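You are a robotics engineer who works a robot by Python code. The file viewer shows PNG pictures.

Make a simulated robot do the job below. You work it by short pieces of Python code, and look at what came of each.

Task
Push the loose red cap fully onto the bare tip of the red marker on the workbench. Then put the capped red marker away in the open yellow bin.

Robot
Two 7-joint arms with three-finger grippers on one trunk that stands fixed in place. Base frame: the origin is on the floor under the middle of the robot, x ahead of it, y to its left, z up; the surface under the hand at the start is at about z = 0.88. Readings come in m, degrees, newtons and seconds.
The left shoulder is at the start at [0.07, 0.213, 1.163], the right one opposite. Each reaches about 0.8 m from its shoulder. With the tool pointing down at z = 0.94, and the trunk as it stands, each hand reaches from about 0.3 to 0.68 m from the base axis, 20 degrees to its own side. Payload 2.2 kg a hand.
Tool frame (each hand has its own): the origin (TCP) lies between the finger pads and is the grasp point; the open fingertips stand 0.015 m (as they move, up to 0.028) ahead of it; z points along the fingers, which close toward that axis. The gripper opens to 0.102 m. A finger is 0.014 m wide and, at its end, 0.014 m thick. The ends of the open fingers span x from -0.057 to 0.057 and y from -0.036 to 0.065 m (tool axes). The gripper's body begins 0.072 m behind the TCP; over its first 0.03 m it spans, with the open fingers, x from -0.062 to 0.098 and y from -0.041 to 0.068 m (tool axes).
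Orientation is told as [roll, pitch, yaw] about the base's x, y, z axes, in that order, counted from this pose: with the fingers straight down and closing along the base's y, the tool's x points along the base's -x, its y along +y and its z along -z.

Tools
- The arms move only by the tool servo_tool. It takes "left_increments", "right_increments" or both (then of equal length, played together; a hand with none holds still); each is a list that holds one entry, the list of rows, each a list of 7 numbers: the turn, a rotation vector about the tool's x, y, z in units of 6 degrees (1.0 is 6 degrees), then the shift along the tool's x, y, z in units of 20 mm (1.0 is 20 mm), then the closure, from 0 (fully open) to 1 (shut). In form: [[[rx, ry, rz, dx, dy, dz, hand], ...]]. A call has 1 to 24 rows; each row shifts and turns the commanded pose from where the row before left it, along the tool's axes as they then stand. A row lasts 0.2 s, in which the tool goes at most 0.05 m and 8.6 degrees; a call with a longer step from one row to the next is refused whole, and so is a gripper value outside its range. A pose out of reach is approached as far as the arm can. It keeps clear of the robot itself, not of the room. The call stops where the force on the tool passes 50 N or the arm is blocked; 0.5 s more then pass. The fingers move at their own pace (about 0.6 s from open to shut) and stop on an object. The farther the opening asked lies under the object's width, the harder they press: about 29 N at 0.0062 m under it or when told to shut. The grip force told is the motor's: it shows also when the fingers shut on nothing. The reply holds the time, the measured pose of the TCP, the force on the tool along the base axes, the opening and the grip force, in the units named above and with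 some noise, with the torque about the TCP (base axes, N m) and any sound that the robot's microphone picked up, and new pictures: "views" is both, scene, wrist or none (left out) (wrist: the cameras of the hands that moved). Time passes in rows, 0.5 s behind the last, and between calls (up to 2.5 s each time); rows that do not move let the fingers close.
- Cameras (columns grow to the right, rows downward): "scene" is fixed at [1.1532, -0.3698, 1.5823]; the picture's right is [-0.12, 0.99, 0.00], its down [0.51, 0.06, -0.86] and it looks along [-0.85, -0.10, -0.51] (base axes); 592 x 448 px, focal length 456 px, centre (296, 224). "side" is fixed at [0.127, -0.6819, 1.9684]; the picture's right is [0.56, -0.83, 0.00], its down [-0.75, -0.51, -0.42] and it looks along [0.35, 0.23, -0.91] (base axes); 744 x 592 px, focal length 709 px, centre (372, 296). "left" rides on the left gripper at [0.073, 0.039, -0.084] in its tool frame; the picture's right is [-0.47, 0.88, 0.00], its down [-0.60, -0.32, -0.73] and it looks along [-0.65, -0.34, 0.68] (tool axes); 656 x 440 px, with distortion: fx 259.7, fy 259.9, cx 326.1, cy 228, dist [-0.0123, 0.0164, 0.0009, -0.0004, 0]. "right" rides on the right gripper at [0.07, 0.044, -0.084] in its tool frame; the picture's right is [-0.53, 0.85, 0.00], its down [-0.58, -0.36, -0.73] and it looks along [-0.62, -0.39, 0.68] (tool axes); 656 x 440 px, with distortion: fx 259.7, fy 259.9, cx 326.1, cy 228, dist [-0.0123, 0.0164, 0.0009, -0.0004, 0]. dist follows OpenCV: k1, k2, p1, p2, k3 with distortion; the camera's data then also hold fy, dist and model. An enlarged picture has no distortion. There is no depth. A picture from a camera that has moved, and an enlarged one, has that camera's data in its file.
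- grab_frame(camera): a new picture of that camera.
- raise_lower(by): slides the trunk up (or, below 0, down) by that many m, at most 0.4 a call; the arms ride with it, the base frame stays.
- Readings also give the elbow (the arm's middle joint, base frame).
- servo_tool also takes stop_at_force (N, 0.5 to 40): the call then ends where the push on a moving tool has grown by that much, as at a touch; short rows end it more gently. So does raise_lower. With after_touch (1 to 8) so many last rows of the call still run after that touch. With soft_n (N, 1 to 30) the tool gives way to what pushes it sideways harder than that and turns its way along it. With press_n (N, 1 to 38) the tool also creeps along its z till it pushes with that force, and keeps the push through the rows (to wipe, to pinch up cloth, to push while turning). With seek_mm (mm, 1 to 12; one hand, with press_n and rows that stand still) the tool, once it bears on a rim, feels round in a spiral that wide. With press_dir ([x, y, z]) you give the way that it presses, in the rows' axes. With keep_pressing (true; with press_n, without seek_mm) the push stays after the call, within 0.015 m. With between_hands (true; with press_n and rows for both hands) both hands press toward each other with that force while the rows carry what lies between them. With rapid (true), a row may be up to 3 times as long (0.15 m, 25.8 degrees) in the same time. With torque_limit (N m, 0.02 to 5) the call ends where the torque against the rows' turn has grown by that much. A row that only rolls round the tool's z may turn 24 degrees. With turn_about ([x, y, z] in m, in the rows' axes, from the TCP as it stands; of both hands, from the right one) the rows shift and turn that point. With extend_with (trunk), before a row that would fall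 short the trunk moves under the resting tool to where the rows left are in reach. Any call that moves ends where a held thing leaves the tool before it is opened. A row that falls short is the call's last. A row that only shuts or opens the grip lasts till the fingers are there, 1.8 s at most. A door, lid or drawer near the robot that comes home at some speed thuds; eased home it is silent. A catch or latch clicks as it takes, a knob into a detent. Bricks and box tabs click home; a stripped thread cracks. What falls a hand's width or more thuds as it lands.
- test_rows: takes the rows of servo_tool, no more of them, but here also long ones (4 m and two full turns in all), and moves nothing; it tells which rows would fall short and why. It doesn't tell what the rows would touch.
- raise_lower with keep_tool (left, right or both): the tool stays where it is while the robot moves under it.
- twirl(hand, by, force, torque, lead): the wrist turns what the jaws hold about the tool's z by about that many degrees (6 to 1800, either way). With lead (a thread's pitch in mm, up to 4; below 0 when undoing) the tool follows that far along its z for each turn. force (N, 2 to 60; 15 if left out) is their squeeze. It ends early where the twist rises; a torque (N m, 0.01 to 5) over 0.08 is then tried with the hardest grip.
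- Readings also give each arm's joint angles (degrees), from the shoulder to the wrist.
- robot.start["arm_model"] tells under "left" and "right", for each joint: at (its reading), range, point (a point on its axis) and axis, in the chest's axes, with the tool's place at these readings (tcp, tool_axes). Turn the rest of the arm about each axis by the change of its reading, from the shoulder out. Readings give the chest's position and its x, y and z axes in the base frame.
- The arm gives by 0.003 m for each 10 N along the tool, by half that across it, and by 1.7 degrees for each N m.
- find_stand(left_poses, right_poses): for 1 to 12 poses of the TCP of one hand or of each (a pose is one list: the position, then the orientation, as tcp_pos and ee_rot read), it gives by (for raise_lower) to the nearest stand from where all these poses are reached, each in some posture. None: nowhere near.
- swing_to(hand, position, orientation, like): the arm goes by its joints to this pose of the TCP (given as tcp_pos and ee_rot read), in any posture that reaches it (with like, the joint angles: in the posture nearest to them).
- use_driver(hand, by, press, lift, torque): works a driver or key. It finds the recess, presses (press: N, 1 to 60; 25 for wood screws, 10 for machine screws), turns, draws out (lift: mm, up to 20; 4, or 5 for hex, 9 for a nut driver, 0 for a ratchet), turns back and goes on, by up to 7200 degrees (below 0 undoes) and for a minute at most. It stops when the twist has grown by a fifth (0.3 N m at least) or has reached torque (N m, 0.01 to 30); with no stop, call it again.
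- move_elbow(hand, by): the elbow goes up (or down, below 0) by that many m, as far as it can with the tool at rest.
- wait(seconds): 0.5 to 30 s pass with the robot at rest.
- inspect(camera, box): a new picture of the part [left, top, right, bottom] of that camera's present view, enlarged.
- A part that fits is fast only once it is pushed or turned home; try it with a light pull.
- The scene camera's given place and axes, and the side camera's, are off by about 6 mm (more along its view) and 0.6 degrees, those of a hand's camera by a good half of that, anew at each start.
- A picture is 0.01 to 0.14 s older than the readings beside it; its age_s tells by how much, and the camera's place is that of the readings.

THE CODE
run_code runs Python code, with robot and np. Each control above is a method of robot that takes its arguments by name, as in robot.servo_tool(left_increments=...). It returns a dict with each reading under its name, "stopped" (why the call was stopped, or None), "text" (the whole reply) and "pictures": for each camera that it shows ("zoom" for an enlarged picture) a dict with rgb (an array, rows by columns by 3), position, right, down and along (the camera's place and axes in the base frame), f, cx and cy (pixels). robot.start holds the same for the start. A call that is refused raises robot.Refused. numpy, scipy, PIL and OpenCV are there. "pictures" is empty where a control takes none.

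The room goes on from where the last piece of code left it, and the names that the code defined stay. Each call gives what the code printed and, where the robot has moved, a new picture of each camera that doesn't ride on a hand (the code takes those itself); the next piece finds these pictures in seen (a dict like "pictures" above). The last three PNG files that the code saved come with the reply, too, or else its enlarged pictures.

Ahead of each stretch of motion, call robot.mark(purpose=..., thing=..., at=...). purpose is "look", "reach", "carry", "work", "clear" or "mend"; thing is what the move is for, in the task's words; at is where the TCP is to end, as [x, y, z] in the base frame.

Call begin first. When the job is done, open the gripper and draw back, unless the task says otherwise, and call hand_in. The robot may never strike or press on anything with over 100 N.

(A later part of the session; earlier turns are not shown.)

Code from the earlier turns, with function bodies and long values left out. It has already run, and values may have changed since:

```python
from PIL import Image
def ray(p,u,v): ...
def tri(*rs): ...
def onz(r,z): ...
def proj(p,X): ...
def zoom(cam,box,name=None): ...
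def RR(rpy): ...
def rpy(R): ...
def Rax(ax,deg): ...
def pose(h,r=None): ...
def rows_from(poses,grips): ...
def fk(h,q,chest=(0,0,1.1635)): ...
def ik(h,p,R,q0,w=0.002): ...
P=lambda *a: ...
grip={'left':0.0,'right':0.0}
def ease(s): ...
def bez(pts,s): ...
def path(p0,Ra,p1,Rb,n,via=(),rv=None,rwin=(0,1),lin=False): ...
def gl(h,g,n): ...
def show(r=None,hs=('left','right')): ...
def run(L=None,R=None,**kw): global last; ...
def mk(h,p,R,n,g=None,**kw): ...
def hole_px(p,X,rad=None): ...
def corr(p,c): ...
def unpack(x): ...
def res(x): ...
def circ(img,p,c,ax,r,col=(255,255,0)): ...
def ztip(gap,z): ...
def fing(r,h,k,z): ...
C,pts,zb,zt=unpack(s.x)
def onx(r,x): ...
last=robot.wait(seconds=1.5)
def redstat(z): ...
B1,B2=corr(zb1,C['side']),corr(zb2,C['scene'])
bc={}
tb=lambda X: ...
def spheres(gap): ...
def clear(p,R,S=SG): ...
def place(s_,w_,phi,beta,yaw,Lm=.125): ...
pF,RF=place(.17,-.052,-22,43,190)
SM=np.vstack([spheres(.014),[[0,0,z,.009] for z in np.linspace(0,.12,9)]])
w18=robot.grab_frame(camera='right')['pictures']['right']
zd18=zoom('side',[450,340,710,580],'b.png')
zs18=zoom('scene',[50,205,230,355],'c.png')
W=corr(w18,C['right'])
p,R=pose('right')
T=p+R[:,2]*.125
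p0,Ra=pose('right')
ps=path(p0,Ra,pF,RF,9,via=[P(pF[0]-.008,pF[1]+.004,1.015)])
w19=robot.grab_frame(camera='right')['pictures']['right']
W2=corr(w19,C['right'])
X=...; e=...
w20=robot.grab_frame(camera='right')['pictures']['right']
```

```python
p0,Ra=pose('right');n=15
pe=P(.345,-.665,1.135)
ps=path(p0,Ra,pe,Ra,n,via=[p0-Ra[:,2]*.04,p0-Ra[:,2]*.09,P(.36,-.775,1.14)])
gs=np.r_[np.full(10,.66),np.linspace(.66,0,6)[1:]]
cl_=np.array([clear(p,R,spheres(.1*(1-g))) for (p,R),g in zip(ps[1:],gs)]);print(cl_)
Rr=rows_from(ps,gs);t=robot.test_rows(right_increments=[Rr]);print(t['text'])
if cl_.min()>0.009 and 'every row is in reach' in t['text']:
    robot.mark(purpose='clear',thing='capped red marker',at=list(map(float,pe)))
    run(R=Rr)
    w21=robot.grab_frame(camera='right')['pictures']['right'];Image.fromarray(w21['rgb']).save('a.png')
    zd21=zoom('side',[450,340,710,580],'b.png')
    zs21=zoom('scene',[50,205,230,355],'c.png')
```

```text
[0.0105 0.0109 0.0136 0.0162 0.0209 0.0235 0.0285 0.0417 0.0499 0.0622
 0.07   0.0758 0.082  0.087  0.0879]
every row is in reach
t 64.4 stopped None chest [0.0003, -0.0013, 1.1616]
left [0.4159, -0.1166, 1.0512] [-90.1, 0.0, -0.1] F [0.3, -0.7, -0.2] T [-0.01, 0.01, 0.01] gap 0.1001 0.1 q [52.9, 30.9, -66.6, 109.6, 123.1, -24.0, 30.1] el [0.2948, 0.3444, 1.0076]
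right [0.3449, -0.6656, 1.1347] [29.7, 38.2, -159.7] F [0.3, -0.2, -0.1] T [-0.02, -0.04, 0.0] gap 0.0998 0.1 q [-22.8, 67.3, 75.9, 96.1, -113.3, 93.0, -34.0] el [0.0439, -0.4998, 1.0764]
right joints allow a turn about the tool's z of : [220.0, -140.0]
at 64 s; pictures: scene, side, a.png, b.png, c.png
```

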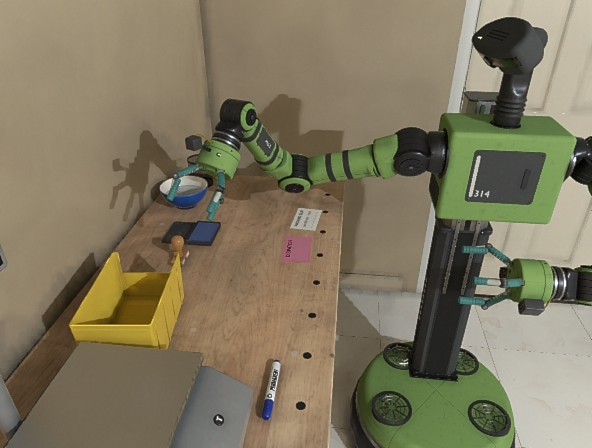

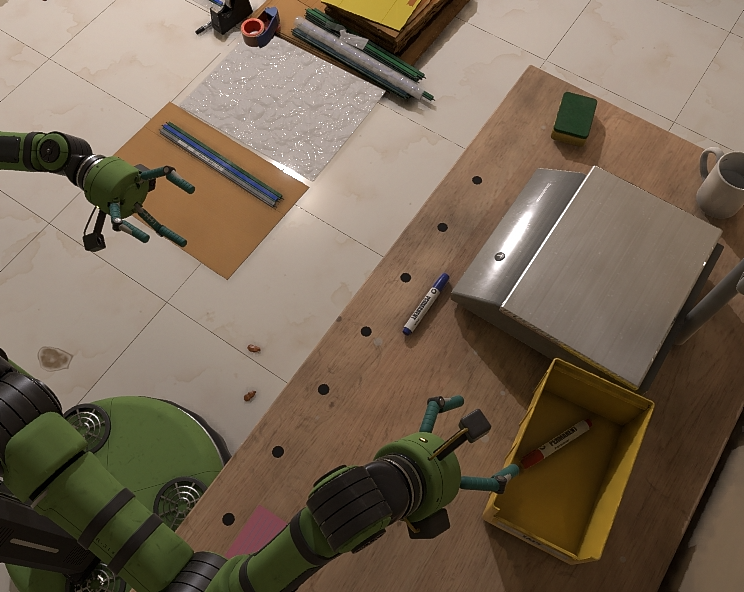

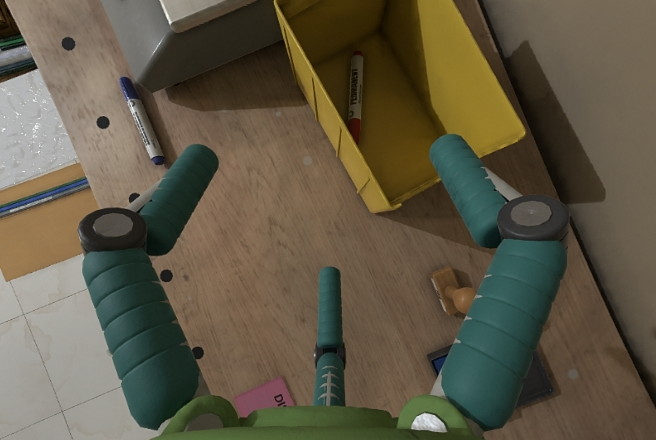

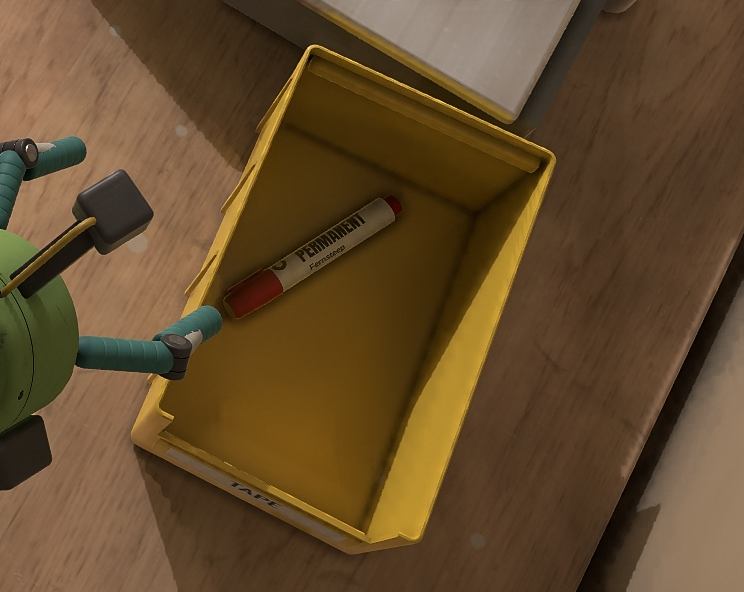

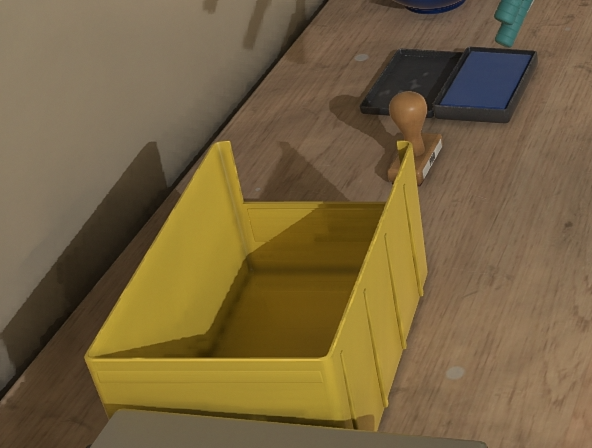

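```python
z=zoom('side',[510,408,600,480])
Image.fromarray(np.clip(z['rgb'].astype(float)*2.2,0,255).astype(np.uint8)).save('a.png')
print(last['text'][-300:])
```

```text
22.8, 67.3, 75.9, 96.1, -113.3, 93.0, -34.0]
right_elbow: [0.0439, -0.4998, 1.0764]
right joints allow a turn about the tool's z of: [220.0, -140.0]
trunk travel left (down, up): [-0.699, 0.241]
chest position: [0.0003, -0.0013, 1.1616]
chest axes: [[1.0, 0.0, 0.0], [0.0, 1.0, 0.0], [0.0, 0.0, 1.0]]
at 64 s; pictures: a.png
```

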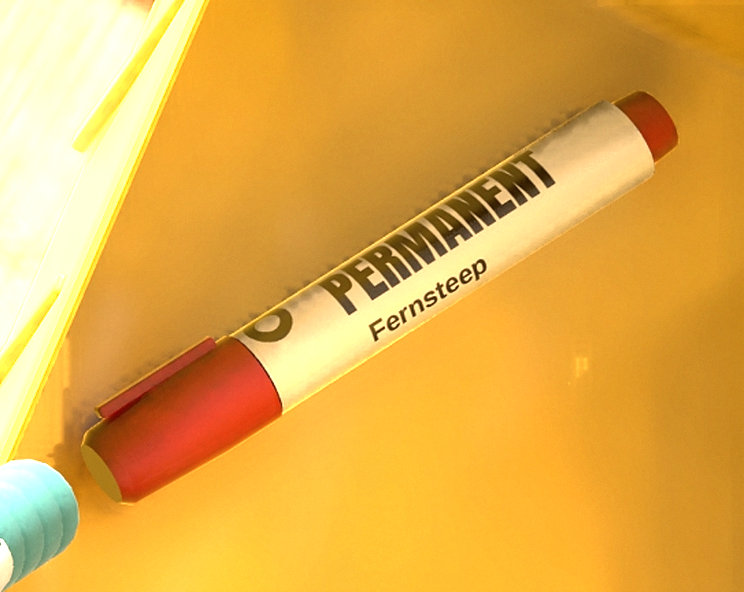

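Request:
hand_in()

```text
Handed in.
```

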